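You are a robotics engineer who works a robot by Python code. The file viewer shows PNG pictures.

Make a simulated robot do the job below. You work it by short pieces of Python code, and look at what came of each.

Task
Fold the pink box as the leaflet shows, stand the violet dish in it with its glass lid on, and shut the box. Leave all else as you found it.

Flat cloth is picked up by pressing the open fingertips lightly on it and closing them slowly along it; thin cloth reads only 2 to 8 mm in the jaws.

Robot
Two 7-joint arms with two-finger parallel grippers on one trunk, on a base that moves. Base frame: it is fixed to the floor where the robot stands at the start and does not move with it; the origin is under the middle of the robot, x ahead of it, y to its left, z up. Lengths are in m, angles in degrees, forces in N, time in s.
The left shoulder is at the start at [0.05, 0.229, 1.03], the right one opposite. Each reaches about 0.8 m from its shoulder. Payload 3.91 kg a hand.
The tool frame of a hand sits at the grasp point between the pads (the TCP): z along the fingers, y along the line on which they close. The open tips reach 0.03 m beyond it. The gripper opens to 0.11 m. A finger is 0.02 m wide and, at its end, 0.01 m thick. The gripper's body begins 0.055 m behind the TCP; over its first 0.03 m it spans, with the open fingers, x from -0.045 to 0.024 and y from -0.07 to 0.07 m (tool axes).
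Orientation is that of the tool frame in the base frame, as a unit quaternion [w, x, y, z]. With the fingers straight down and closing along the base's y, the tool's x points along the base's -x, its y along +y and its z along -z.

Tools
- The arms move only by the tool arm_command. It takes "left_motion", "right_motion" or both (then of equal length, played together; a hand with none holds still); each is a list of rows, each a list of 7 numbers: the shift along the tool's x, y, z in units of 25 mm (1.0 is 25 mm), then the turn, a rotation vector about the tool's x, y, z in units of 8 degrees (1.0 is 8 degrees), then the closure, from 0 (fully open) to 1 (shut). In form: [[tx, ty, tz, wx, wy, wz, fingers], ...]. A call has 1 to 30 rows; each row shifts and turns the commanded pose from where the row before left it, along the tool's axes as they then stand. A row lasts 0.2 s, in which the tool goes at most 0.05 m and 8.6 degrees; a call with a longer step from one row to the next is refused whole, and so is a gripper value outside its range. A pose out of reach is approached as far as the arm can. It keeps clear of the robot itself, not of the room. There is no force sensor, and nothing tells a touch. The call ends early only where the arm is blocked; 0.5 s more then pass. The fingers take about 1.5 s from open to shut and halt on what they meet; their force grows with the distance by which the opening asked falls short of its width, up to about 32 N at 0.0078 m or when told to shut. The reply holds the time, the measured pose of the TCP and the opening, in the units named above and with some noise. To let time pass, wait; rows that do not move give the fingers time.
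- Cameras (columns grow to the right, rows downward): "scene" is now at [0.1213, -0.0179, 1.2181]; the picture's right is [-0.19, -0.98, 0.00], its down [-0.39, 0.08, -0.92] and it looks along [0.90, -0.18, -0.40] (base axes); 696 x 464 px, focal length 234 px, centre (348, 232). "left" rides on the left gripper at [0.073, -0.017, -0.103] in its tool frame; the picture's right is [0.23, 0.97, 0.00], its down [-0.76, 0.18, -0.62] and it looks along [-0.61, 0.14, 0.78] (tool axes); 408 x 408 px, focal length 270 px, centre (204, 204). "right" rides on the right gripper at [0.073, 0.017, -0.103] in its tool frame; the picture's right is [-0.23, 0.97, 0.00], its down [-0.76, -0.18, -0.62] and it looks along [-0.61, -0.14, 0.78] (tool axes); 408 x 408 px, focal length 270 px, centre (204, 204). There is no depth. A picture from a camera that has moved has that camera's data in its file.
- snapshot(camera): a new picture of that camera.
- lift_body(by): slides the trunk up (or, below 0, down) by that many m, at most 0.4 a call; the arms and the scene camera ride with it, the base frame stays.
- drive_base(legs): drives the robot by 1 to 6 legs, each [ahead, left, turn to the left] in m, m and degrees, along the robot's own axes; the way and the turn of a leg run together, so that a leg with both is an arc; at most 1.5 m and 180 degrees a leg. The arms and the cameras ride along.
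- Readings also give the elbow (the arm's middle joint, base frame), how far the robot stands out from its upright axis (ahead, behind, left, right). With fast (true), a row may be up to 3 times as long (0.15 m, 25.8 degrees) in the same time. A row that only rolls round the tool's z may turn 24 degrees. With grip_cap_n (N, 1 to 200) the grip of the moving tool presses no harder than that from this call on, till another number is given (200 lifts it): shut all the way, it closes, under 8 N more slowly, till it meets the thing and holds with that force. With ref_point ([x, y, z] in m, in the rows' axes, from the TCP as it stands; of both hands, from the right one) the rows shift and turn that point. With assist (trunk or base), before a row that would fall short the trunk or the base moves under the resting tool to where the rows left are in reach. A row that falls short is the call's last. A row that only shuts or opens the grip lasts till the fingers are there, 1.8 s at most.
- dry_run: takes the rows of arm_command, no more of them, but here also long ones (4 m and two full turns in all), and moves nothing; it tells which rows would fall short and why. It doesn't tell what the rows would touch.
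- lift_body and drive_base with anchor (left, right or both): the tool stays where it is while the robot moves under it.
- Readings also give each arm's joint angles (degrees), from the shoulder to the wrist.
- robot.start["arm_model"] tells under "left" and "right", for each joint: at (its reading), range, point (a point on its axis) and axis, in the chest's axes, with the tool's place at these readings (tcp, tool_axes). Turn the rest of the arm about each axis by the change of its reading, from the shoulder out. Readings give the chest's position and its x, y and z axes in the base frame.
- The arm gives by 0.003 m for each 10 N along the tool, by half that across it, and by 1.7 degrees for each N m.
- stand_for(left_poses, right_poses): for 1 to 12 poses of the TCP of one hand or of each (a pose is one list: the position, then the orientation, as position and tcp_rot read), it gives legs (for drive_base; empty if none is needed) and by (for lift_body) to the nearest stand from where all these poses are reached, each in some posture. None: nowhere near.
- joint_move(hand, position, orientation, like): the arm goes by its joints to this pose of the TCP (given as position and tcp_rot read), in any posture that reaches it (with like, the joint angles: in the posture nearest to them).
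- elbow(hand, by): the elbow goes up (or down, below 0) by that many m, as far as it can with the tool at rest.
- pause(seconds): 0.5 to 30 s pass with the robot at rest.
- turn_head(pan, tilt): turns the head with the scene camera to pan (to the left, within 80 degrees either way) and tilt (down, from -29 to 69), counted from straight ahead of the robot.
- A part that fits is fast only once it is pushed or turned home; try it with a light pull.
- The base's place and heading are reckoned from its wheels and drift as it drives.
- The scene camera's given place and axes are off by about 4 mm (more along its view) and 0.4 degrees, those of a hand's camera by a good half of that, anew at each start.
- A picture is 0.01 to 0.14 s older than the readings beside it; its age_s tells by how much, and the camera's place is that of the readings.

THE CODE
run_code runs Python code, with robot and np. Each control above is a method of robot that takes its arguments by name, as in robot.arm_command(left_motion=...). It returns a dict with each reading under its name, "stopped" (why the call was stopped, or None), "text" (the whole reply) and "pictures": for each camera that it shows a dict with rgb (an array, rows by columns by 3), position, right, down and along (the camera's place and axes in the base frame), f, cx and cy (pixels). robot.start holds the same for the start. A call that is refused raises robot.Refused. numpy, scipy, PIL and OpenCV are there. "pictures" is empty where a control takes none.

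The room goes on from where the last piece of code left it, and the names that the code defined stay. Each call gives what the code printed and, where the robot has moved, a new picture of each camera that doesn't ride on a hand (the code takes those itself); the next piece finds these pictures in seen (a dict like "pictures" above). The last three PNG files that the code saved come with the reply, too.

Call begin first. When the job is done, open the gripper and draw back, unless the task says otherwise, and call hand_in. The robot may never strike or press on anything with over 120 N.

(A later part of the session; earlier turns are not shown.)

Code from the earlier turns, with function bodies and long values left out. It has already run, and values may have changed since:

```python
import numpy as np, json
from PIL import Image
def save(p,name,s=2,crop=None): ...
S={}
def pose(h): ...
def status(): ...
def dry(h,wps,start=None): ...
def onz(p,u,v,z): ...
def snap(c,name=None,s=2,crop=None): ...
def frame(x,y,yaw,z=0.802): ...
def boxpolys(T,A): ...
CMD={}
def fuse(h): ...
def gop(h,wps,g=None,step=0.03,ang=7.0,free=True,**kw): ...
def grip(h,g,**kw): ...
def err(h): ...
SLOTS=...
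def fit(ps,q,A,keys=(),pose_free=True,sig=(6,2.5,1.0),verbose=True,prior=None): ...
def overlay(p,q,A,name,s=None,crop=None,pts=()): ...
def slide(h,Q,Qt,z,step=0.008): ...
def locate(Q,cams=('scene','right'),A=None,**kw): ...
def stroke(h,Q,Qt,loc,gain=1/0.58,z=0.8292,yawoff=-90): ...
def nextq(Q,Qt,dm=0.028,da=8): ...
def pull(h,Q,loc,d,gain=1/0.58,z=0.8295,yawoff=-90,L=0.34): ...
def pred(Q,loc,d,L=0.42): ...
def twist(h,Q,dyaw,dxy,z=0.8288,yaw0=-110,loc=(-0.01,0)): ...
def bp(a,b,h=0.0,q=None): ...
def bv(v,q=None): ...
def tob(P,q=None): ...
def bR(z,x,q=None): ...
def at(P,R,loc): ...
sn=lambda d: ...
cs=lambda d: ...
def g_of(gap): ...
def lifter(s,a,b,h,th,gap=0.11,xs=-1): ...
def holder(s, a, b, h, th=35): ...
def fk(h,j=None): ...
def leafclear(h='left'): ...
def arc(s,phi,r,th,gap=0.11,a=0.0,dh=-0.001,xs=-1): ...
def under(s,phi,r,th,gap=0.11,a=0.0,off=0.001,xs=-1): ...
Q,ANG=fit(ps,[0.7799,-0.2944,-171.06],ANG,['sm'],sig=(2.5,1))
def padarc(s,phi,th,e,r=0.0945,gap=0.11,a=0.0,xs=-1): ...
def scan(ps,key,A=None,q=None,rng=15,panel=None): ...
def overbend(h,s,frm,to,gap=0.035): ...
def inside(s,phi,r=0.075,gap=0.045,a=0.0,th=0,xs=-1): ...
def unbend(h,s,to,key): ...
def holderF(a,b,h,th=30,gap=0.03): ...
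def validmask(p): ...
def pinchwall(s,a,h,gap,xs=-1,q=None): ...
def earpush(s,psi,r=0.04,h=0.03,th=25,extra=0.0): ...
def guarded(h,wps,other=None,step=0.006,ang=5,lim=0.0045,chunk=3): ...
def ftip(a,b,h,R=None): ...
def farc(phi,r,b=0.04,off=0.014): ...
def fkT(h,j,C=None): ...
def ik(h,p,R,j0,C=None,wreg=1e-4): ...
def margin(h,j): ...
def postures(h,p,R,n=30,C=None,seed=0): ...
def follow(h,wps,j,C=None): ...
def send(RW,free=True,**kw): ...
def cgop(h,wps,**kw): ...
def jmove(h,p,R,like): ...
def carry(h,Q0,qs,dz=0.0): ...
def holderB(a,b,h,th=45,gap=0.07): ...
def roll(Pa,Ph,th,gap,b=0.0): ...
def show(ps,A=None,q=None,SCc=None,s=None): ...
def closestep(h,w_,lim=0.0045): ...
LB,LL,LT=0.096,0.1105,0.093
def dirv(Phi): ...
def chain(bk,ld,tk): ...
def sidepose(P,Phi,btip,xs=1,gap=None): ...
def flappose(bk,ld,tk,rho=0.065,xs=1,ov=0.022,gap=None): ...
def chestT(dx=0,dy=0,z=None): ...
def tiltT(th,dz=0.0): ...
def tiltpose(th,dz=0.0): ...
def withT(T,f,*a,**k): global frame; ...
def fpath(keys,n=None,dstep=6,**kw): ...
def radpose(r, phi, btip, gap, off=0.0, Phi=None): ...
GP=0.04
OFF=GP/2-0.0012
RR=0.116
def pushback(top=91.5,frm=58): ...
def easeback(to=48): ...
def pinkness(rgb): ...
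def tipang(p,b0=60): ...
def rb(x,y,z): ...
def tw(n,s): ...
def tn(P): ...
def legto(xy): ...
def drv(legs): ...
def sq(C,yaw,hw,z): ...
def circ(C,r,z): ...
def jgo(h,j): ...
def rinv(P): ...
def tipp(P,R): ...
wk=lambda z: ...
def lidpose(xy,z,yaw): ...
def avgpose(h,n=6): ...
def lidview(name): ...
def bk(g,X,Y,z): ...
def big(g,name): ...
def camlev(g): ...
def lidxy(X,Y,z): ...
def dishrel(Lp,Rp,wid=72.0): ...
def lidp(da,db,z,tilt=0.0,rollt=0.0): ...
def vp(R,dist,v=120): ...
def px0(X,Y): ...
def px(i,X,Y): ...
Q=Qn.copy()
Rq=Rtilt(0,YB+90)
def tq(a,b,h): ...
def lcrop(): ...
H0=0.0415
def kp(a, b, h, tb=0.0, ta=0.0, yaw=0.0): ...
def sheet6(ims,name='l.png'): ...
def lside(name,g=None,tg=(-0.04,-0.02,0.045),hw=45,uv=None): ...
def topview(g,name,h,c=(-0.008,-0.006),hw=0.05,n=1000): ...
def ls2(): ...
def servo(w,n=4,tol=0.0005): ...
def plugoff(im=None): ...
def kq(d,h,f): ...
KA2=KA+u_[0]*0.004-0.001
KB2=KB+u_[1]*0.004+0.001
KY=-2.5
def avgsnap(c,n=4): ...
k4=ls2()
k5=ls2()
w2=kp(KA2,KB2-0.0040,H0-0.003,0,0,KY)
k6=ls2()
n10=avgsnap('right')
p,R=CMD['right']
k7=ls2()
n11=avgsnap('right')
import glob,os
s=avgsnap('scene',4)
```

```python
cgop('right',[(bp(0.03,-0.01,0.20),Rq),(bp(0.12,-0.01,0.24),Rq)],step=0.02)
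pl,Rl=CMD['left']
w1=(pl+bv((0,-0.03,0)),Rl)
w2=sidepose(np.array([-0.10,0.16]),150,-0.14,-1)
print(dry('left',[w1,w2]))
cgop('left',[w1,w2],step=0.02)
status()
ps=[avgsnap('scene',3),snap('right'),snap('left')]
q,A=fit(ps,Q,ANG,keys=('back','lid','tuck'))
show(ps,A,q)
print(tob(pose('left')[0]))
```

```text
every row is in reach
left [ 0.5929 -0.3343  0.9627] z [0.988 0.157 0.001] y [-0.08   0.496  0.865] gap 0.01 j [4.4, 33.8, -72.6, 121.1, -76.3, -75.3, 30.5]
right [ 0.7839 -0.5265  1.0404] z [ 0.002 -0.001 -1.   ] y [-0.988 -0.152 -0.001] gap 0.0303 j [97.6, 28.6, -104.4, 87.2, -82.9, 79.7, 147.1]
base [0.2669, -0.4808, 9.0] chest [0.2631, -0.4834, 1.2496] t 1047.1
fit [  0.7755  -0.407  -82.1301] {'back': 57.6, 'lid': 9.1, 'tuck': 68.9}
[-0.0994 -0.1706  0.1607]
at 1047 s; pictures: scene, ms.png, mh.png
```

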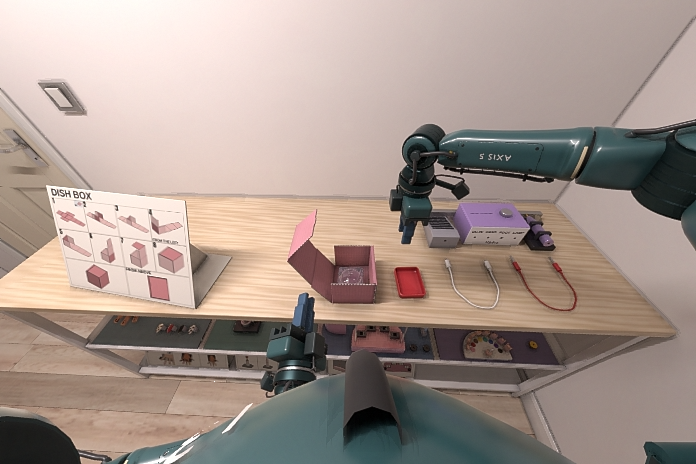

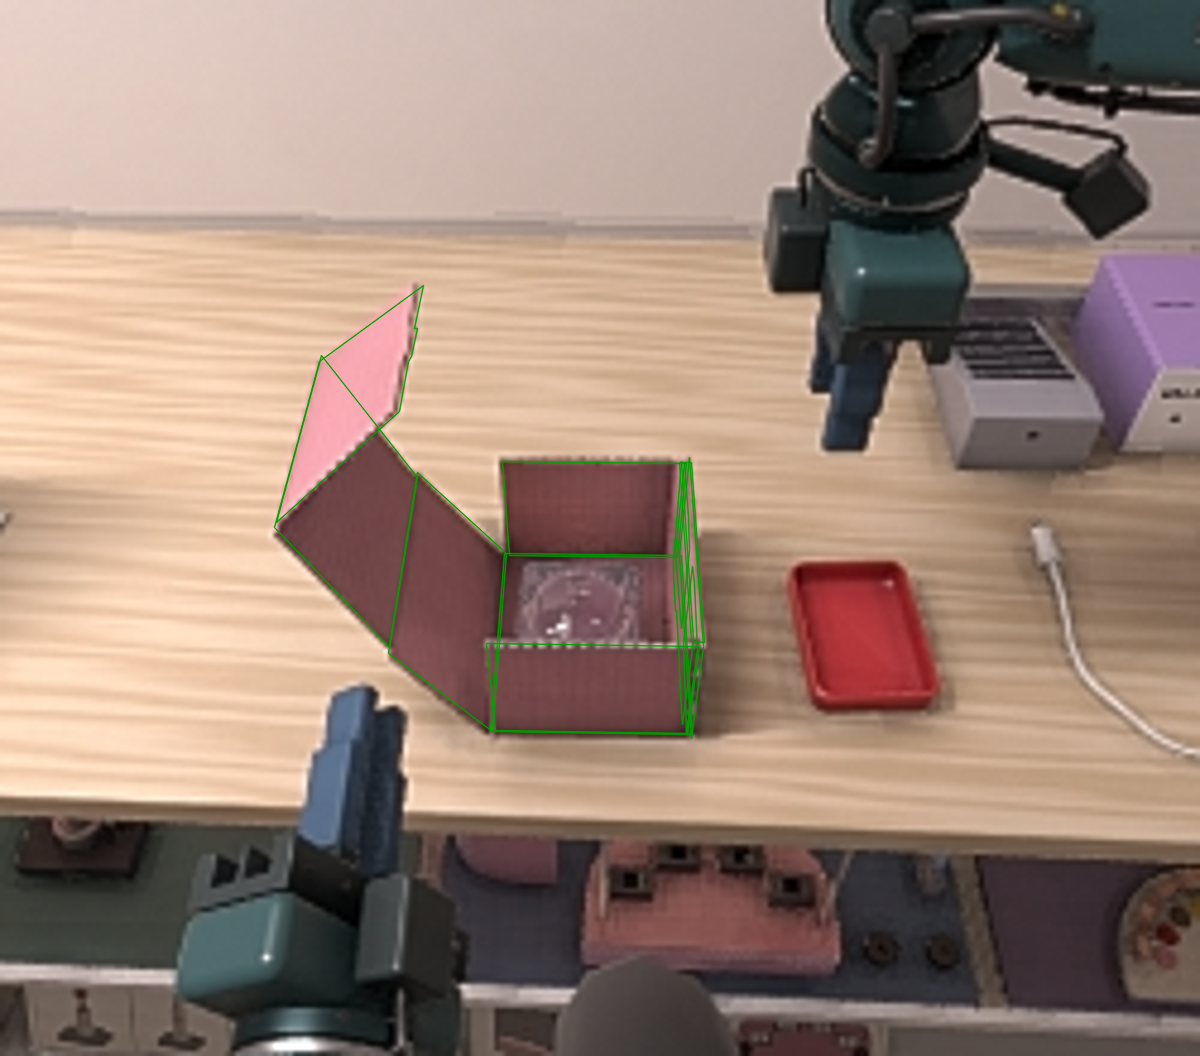

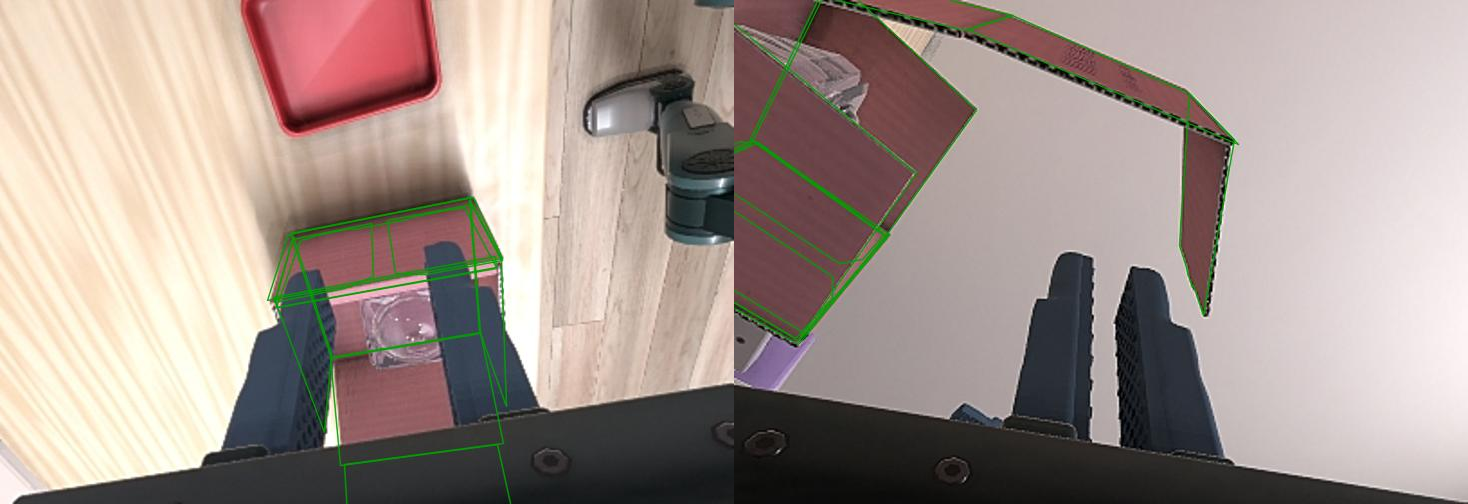

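```python
Q=np.array([0.7758,-0.4068,-81.9]); YB=Q[2]+90
ANG.update(back=57.6,lid=9.1,tuck=68.9)
from scipy.optimize import fsolve
def tipkey(bk,a,h):
    ld,tk=fsolve(lambda x: (chain(bk,x[0],x[1])[2]-[a,h])*100,[55,105]); return (bk,float(ld),float(tk))
RHO=0.022; OV=0.019
KE=[tipkey(80,0.044,0.112),tipkey(81,0.044,0.095),tipkey(84,0.045,0.075),tipkey(87,0.046,0.055),tipkey(89,0.047,0.038)]
K0=(57.6,9.1,68.9)
KS=[K0,(62,20,75),(74,33,95)]+KE
for k in KS: print(np.round(k,1),[np.round(p,4) for p in chain(*k)],np.round(tob(flappose(*k,RHO,-1,OV)[0]),4))
pre=flappose(*K0,RHO,-1,-0.03,0.024); on=flappose(*K0,RHO,-1,OV,0.024)
print(dry('left',[pre,on]+fpath(KS,dstep=12,rho=RHO,ov=OV)))
```

```text
[57.6  9.1 68.9] [array([-0.1109,  0.0801]), array([-0.1546,  0.1815]), array([-0.0882,  0.2466])] [-0.1389 -0.0661  0.1969]
[62 20 75] [array([-0.1046,  0.0838]), array([-0.1199,  0.1932]), array([-0.0343,  0.2295])] [-0.0997 -0.0661  0.2018]
[74 33 95] [array([-0.086 ,  0.0913]), array([-0.0537,  0.197 ]), array([0.0326, 0.1621])] [-0.0333 -0.0661  0.1887]
[ 80.   44.3 107.2] [array([-0.0762,  0.0935]), array([-0.0139,  0.1848]), array([0.044, 0.112])] [-0.0002 -0.0661  0.1676]
[ 81.   50.7 109.4] [array([-0.0745,  0.0938]), array([-0.0011,  0.1764]), array([0.044, 0.095])] [ 0.0096 -0.0661  0.1571]
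[ 84.   57.3 111. ] [array([-0.0695,  0.0945]), array([0.0167, 0.1636]), array([0.045, 0.075])] [ 0.0234 -0.0661  0.1426]
[ 87.   64.8 110.1] [array([-0.0645,  0.0949]), array([0.0329, 0.1471]), array([0.046, 0.055])] [ 0.036  -0.0661  0.1253]
[ 89.   72.  106.7] [array([-0.0612,  0.095 ]), array([0.0433, 0.1309]), array([0.047, 0.038])] [ 0.0442 -0.0661  0.1089]
every row is in reach
at 1047 s; pictures: scene
```

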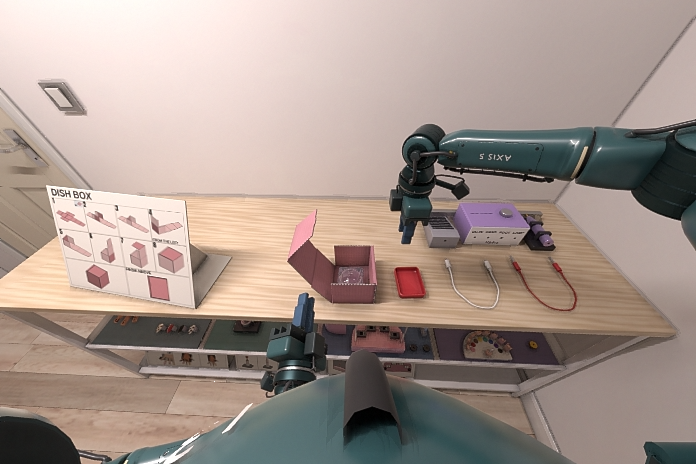

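```python
pre=flappose(*K0,RHO,-1,-0.018,0.024)
far=flappose(*K0,RHO,-1,-0.06,0.024)
cgop('left',[far,pre],step=0.015)
ps=[avgsnap('scene',2),snap('left')]
q,A=fit(ps,Q,ANG,keys=('back','lid','tuck'),pose_free=False)
show(ps,A,q); status()
```

```text
fit [  0.7758  -0.4068 -81.9   ] {'back': 56.7, 'lid': 10.0, 'tuck': 70.1}
left [ 0.6541 -0.2832  1.0011] z [0.99  0.144 0.001] y [-0.101  0.689  0.718] gap 0.0244 j [11.2, 40.0, -63.2, 124.6, -61.8, -67.7, 42.0]
right [ 0.7839 -0.5264  1.0404] z [ 0.002 -0.001 -1.   ] y [-0.988 -0.152 -0.001] gap 0.0303 j [97.6, 28.5, -104.4, 87.2, -82.9, 79.7, 147.1]
base [0.2669, -0.4808, 9.0] chest [0.2631, -0.4834, 1.2498] t 1049.3
at 1049 s; pictures: scene, ms.png, mh.png
```

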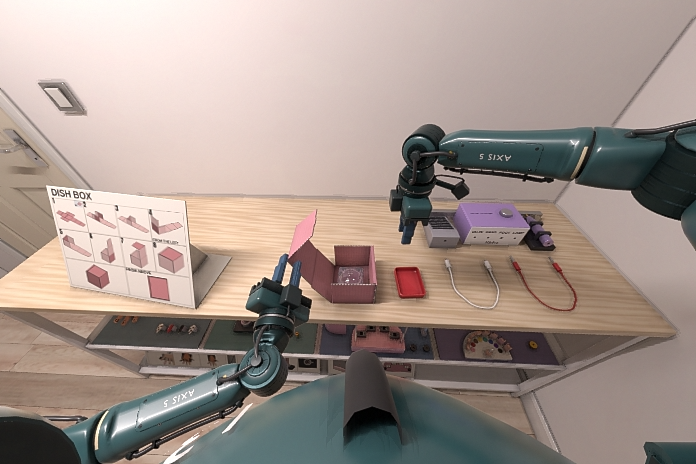

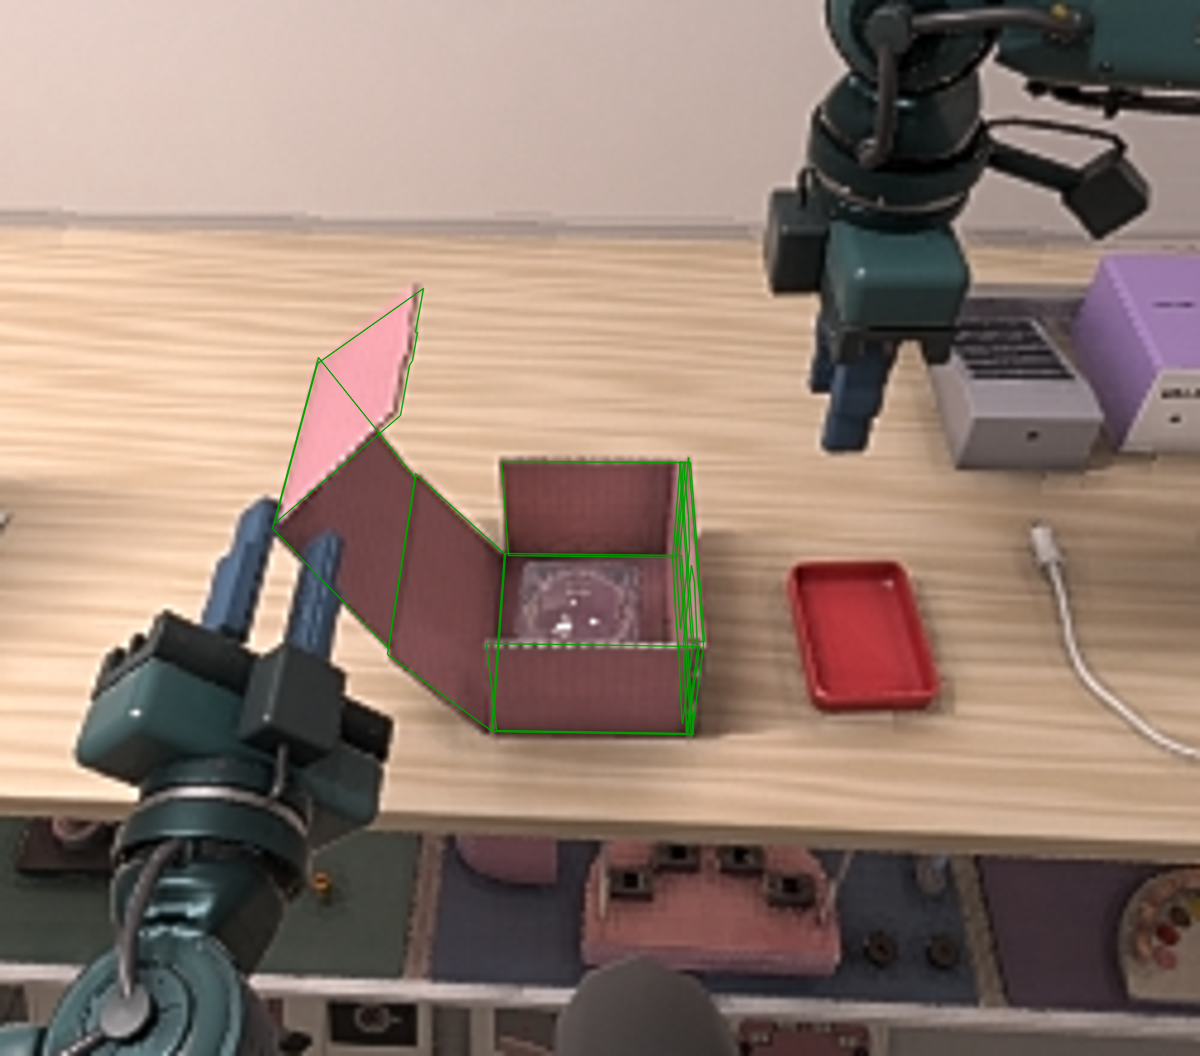

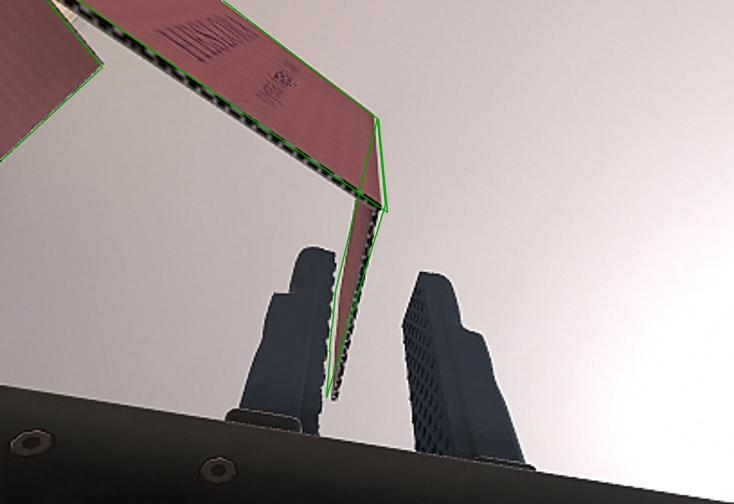

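```python
on=flappose(*K0,RHO,-1,OV,0.024)
cgop('left',[on],step=0.01,free=False)
grip('left',g_of(0.008)); grip('left',1.0,grip_cap_n=25)
print(S['left_finger_gap'])
l0=snap('left')
cgop('left',fpath(KS[:4],dstep=6,rho=RHO,ov=OV),step=0.015,ang=6,free=False)
print(err('left'))
ps=[avgsnap('scene',2),snap('left'),snap('right')]
A=dict(ANG);A.update(back=KS[3][0],lid=KS[3][1],tuck=KS[3][2])
q,A2=fit(ps,Q,A,keys=('back','lid','tuck'))
show(ps,A2,q); print(np.round(chain(A2['back'],A2['lid'],A2['tuck']),4))
```

```text
0.0019
(array([ 0.5, -0.1,  1.3]), array([-0.2, -0.3,  0.2]))
fit [  0.7762  -0.4013 -82.9981] {'back': 83.1, 'lid': 39.9, 'tuck': 109.3}
[[-0.0711  0.0943]
 [-0.011   0.1871]
 [ 0.046   0.1136]]
at 1056 s; pictures: scene, ms.png, mh.png
```

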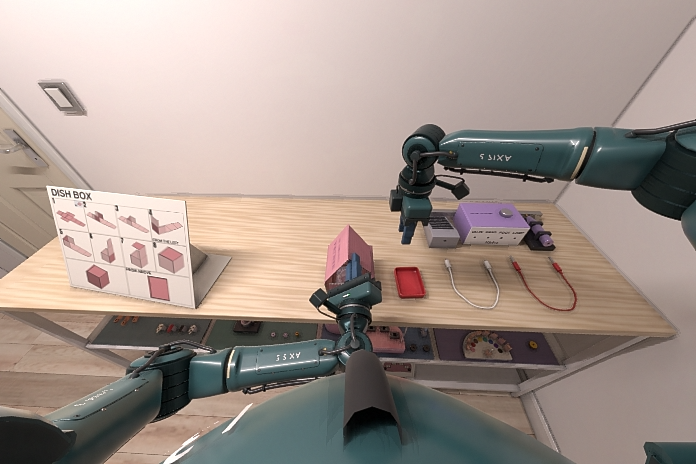

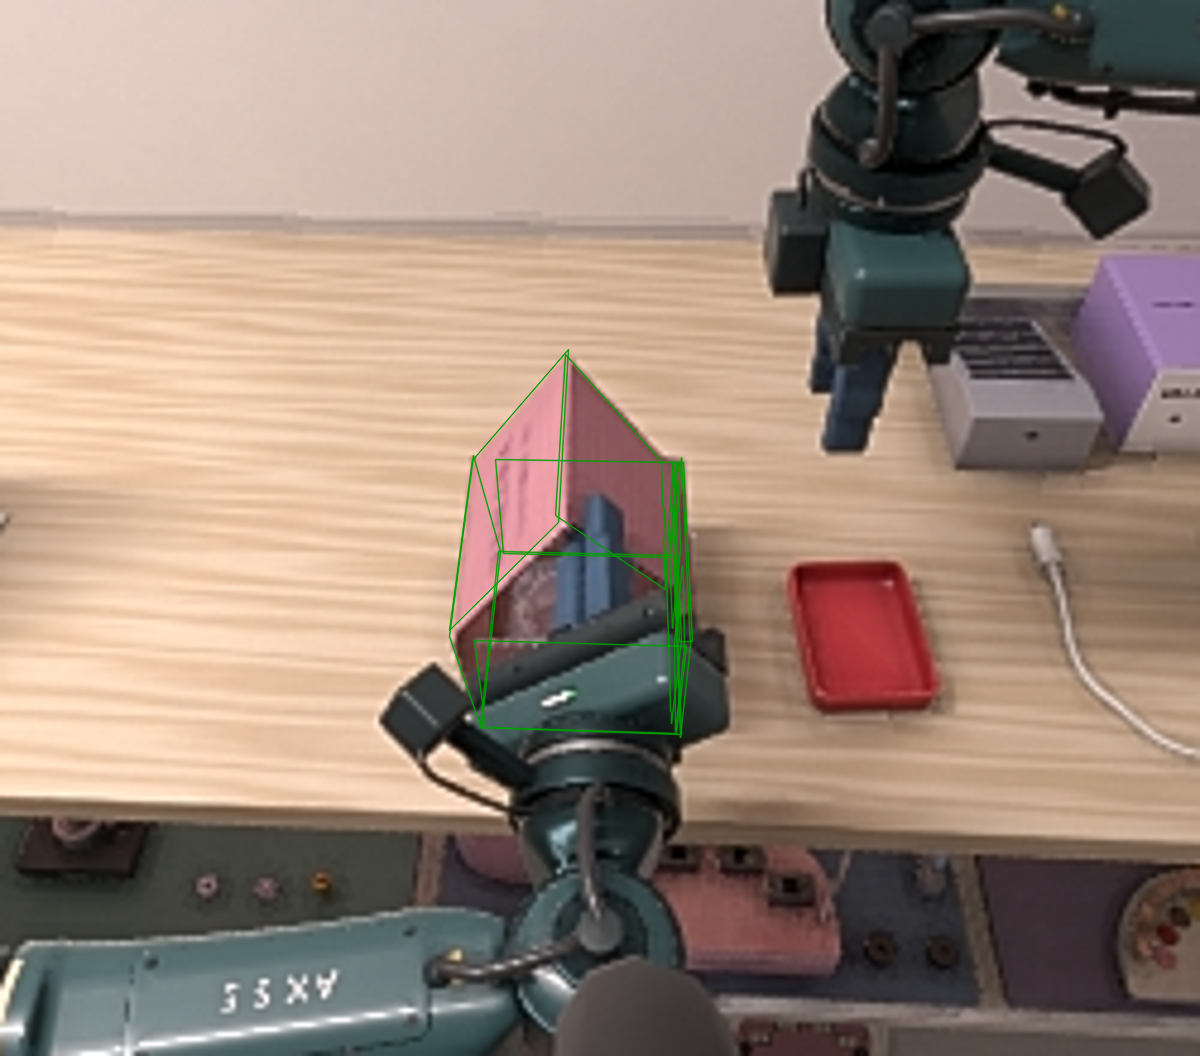

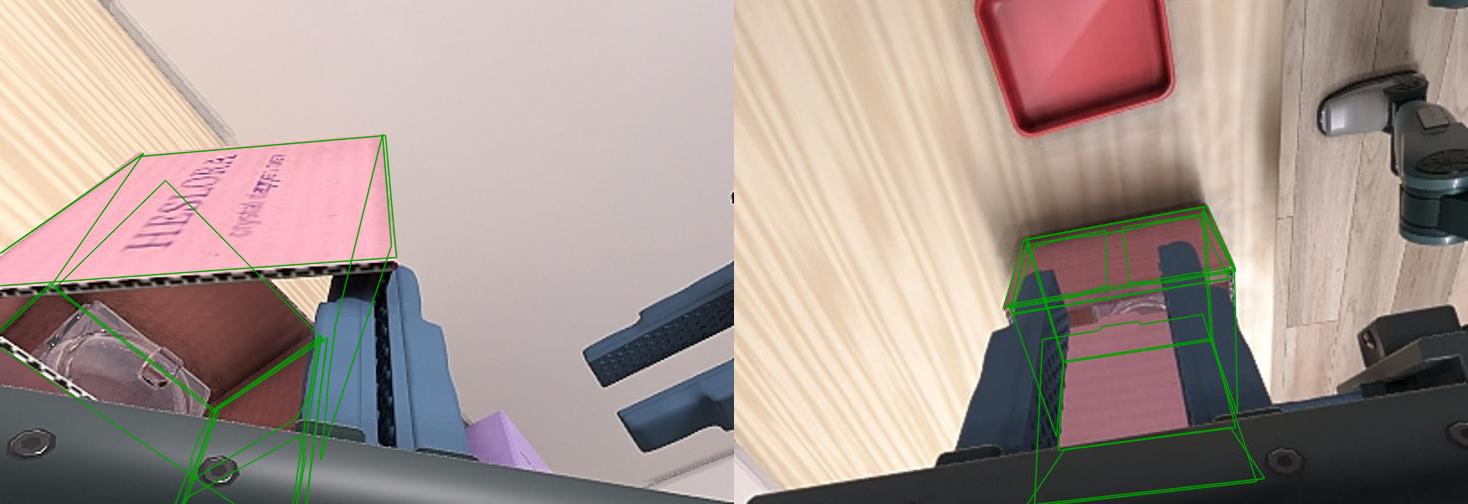

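```python
gr=avgsnap('right',3)
overlay(gr,Q,A,'r1.png',7,(130,90,300,260)); save(gr,'r2.png',7,(130,90,300,260))
save(ps[0],'s.png',10,(310,215,400,320))
```

```text
at 1056 s; pictures: r1.png, r2.png, s.png
```

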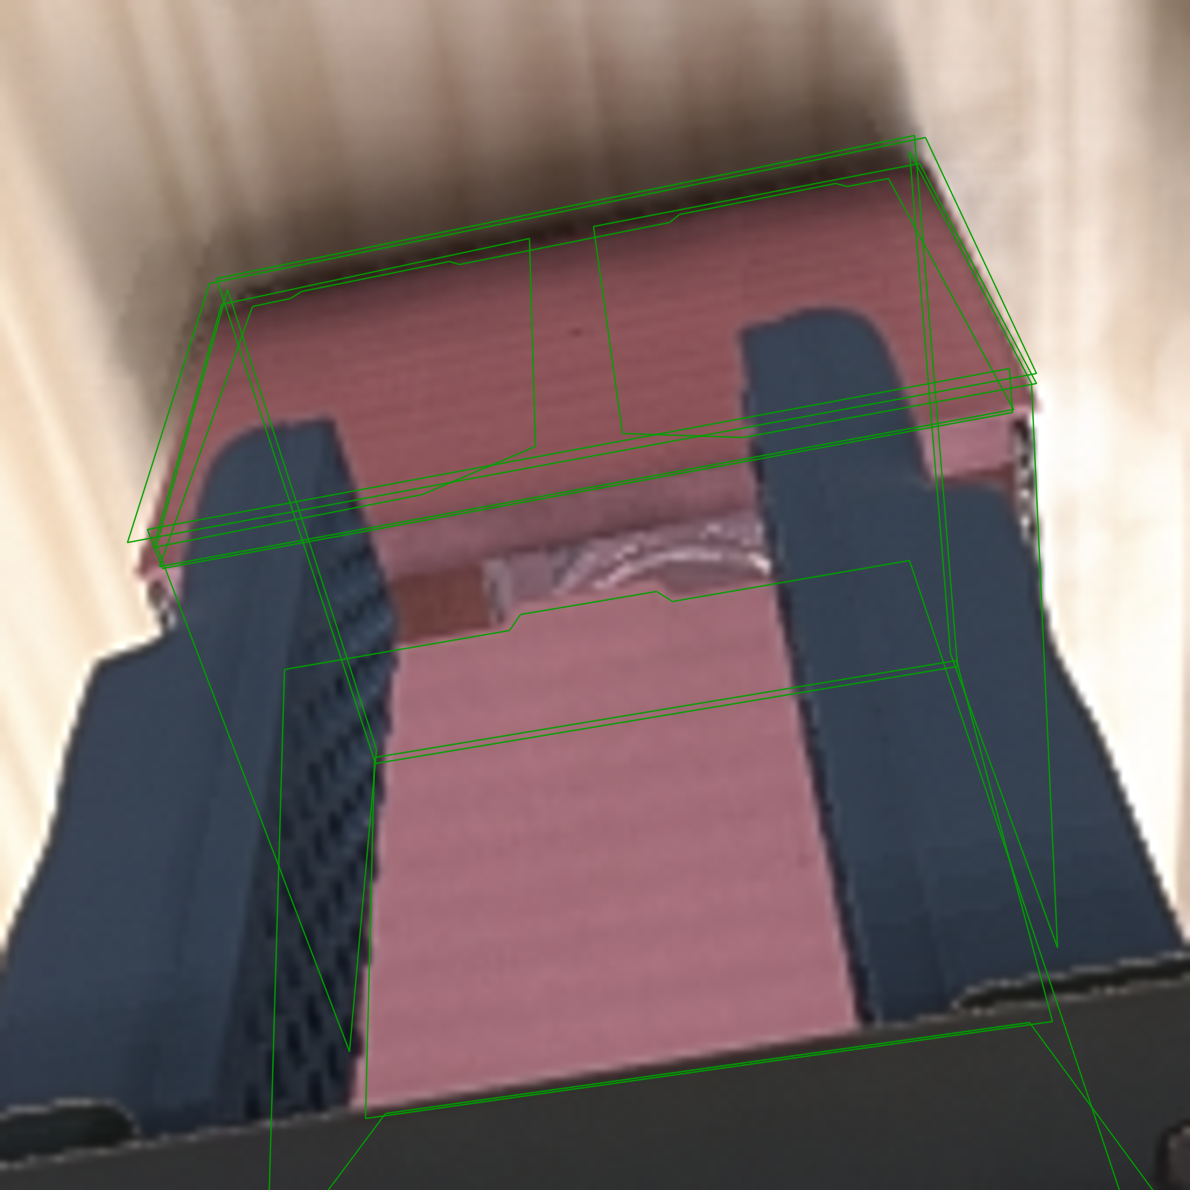

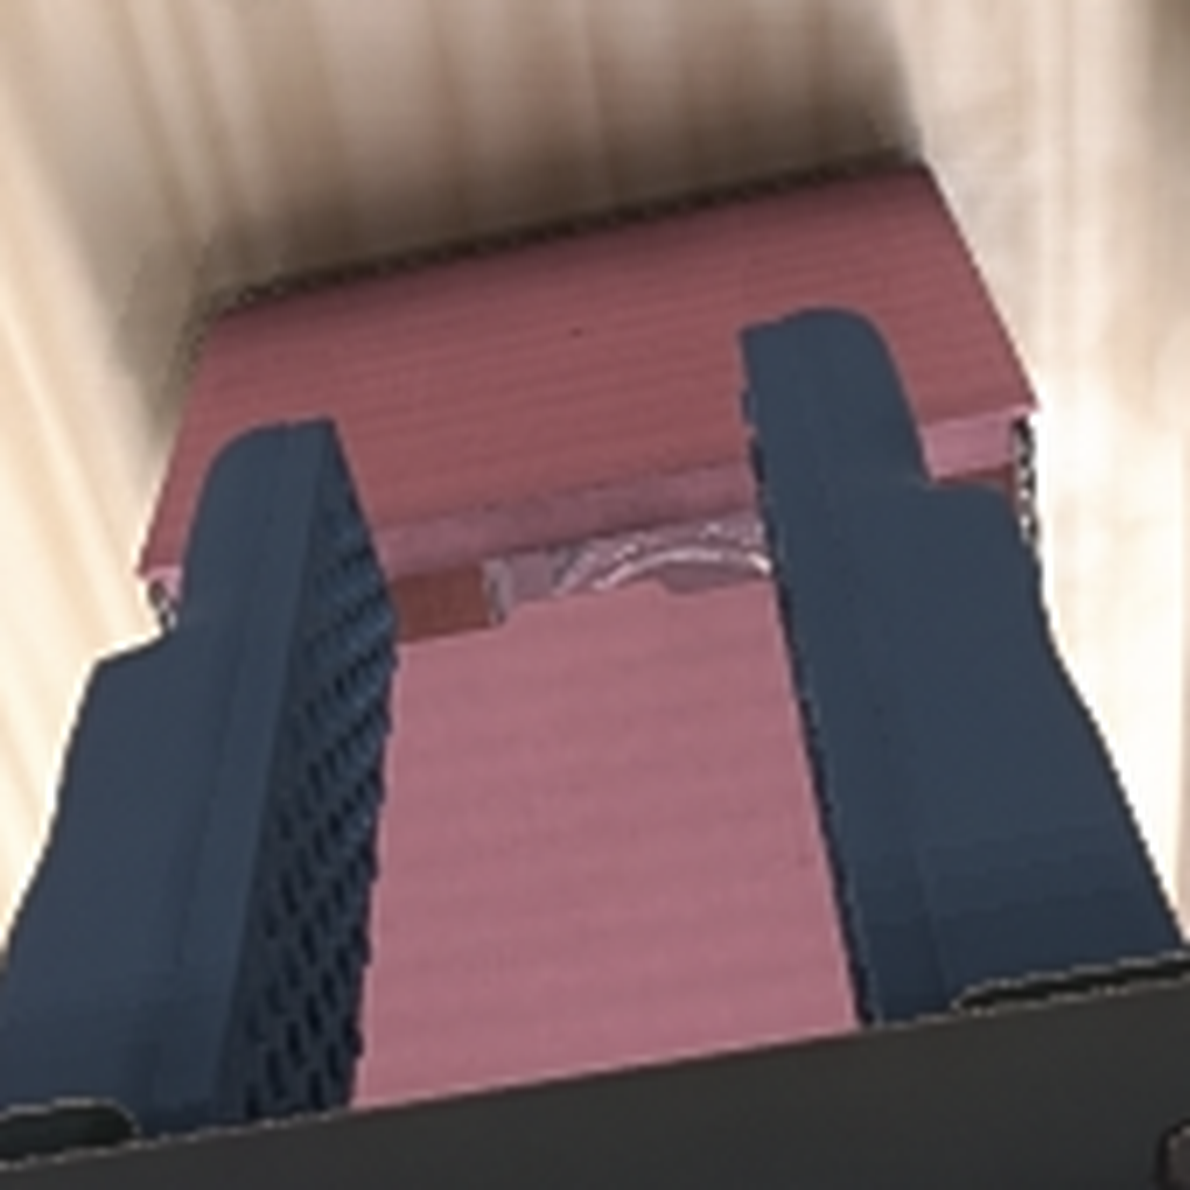

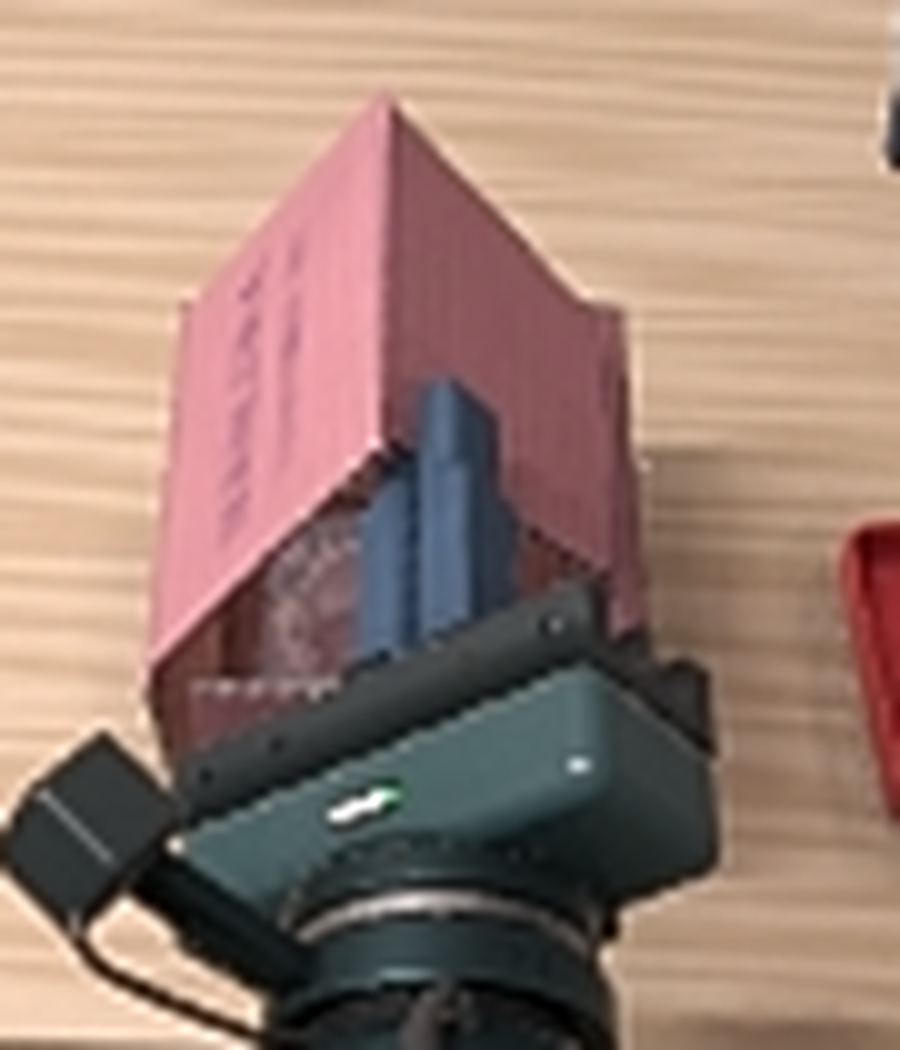

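```python
def px(u,v,s=7,o=(130,90)): return (u/s+o[0],v/s+o[1])
zt=bp(0,0,0.096)[2]
for u,v in [(140,572),(1040,408),(1012,463),(400,580),(400,527),(750,463)]:
    try: print(np.round(tob(onz(gr,*px(u,v),zt)),4))
    except TypeError: print(np.round(tob(onz(gr,px(u,v),zt)),4))
zt=bp(0,0,0.112)[2]
for u,v in [(510,604),(660,580)]:
    try: print('tab',np.round(tob(onz(gr,*px(u,v),zt)),4))
    except TypeError: print('tab',np.round(tob(onz(gr,px(u,v),zt)),4))
PP=boxpolys(frame(*Q),A)
for k in ['front','rim','inner','tuck','lid']: print(k,np.round([tob(p) for p in PP[k]],4).tolist())
```

```text
[0.0539 0.0672 0.096 ]
[ 0.0537 -0.0681  0.096 ]
[ 0.0456 -0.0638  0.096 ]
[0.0444 0.0287 0.096 ]
[0.0534 0.0264 0.096 ]
[ 0.0534 -0.0263  0.096 ]
tab [0.0468 0.0109 0.112 ]
tab [ 0.0464 -0.0109  0.112 ]
front [[0.0585, -0.068, -0.001], [0.0585, -0.068, 0.0945], [0.0585, 0.068, 0.0945], [0.0585, 0.068, -0.001]]
rim [[0.0595, -0.0645, 0.0935], [0.0525, -0.0645, 0.0935], [0.0525, 0.0645, 0.0935], [0.0595, 0.0645, 0.0935]]
inner [[0.0535, -0.0645, 0.0945], [0.0535, -0.0605, 0.002], [0.0535, -0.053, 0.002], [0.0535, -0.051, -0.0005], [0.0535, -0.022, -0.0005], [0.0535, -0.02, 0.002], [0.0535, 0.02, 0.002], [0.0535, 0.022, -0.0005], [0.0535, 0.051, -0.0005], [0.0535, 0.053, 0.002], [0.0535, 0.0605, 0.002], [0.0535, 0.0645, 0.0945]]
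tuck [[0.0426, -0.046, 0.1122], [-0.0147, -0.058, 0.1842], [-0.0147, 0.058, 0.1842], [0.0426, 0.046, 0.1122], [0.0426, 0.012, 0.1122], [0.0438, 0.01, 0.1106], [0.0438, -0.01, 0.1106], [0.0426, -0.012, 0.1122]]
lid [[-0.013, -0.062, 0.1842], [-0.0753, -0.062, 0.093], [-0.0753, 0.062, 0.093], [-0.013, 0.062, 0.1842]]
at 1056 s; pictures: none, as the robot has not moved
```

```python
Q=np.r_[bp(-0.0058,-0.0004)[:2],Q[2]]
KE=[tipkey(80,0.042,0.112),tipkey(80,0.042,0.098),tipkey(81,0.043,0.086),tipkey(84,0.044,0.072),tipkey(87,0.045,0.055),tipkey(88.5,0.046,0.038)]
for k in KE: print(np.round(k,1))
cgop('left',[flappose(*KE[0],RHO,-1,OV),flappose(*KE[1],RHO,-1,OV)],step=0.006,ang=4,free=False)
gr=avgsnap('right',2); A.update(back=KE[1][0],lid=KE[1][1],tuck=KE[1][2])
overlay(gr,Q,A,'r1.png',7,(130,90,300,260)); save(gr,'r2.png',7,(130,90,300,260))
```

```text
[ 80.   43.6 108.6]
[ 80.   50.  109.5]
[ 81.   54.9 109.9]
[ 84.   58.7 111.3]
[ 87.   64.7 110.7]
[ 88.5  72.5 106.8]
at 1057 s; pictures: scene, r1.png, r2.png
```

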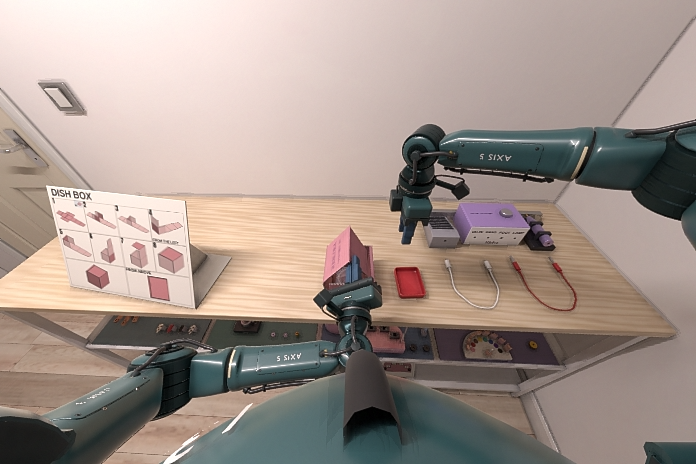

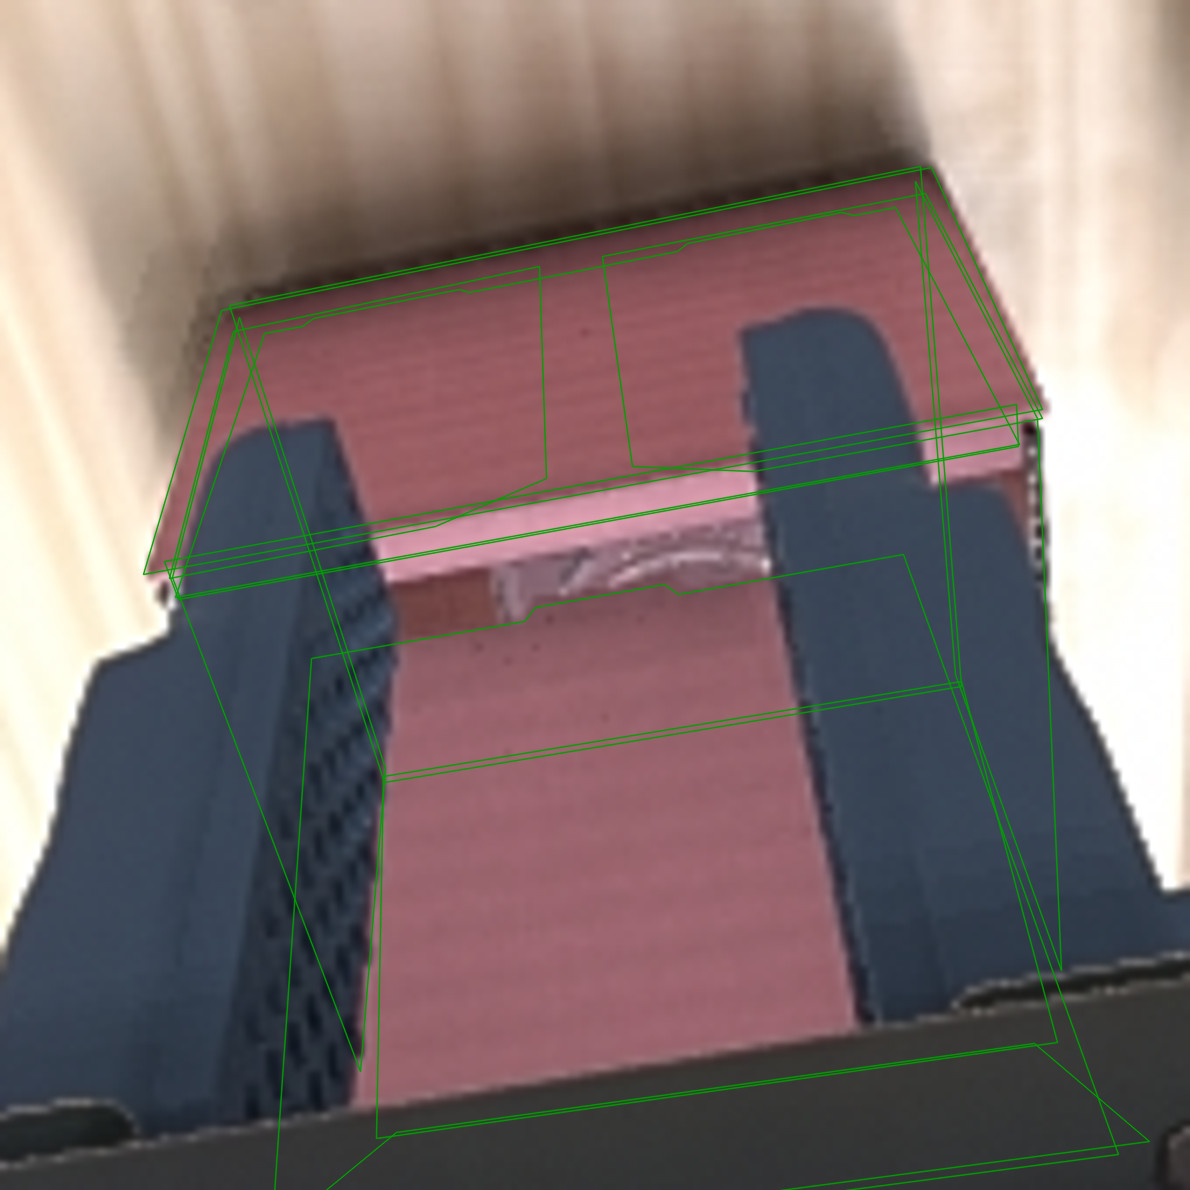

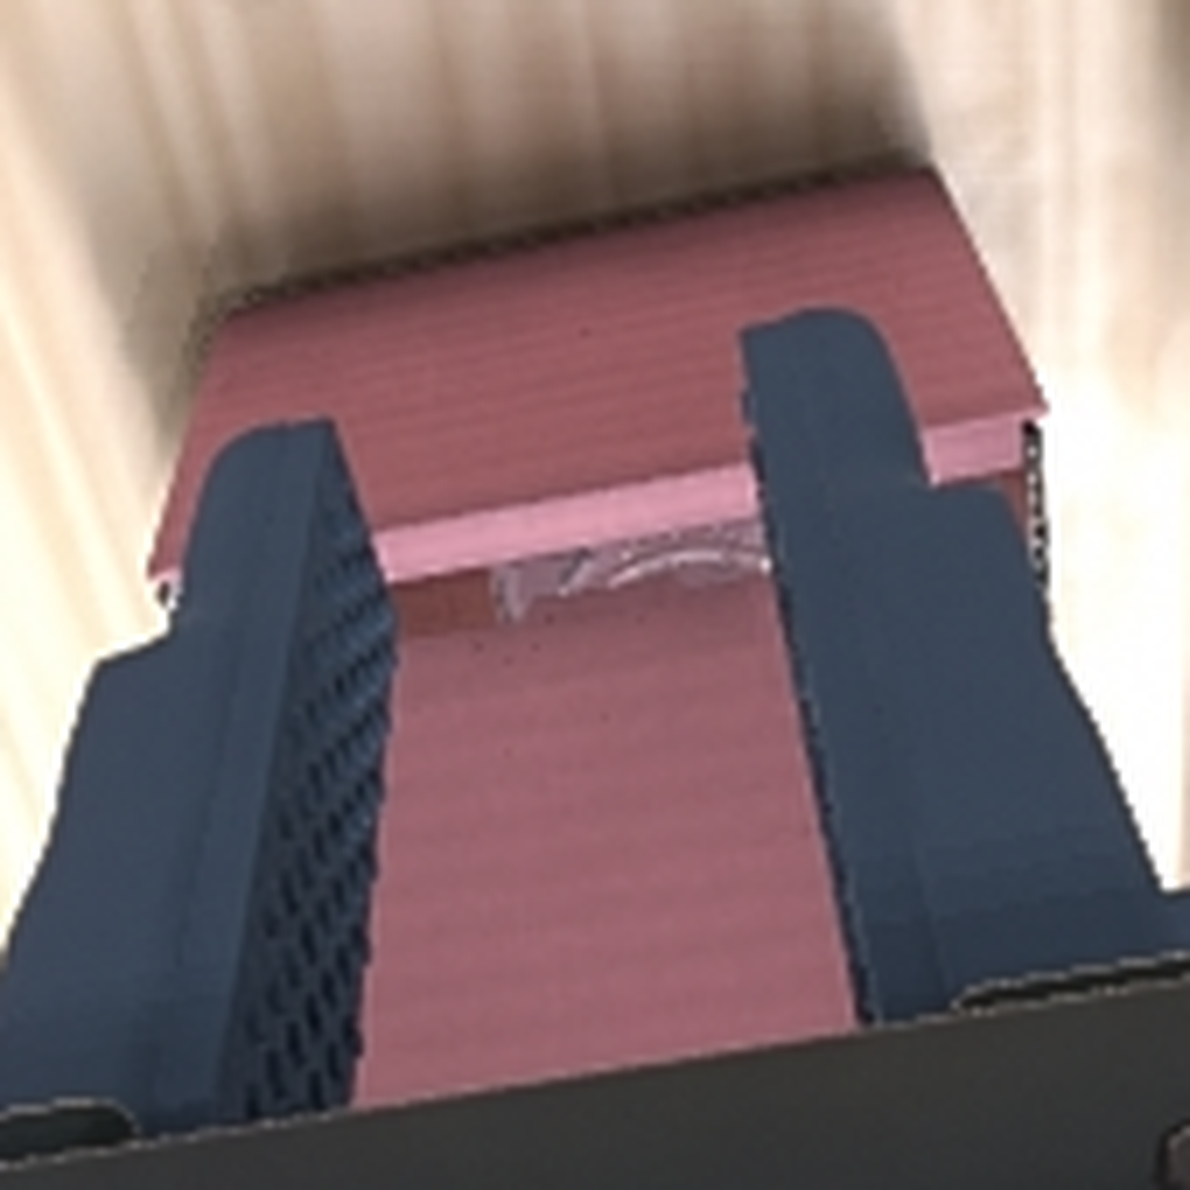

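```python
ok=guarded('left',fpath(KE[1:],dstep=4,rho=RHO,ov=OV),step=0.008,ang=4,lim=0.004,chunk=3)
print(ok,err('left'))
ps=[avgsnap('scene',2),snap('left'),snap('right')]
A.update(back=KE[-1][0],lid=KE[-1][1],tuck=KE[-1][2])
show(ps,A,Q)
overlay(ps[2],Q,A,'r1.png',7,(130,90,300,260))
```

```text
True (array([ 0.4, -1.2,  2.2]), array([ 0. , -0.3,  0.1]))
at 1061 s; pictures: scene, ms.png, mh.png, r1.png
```

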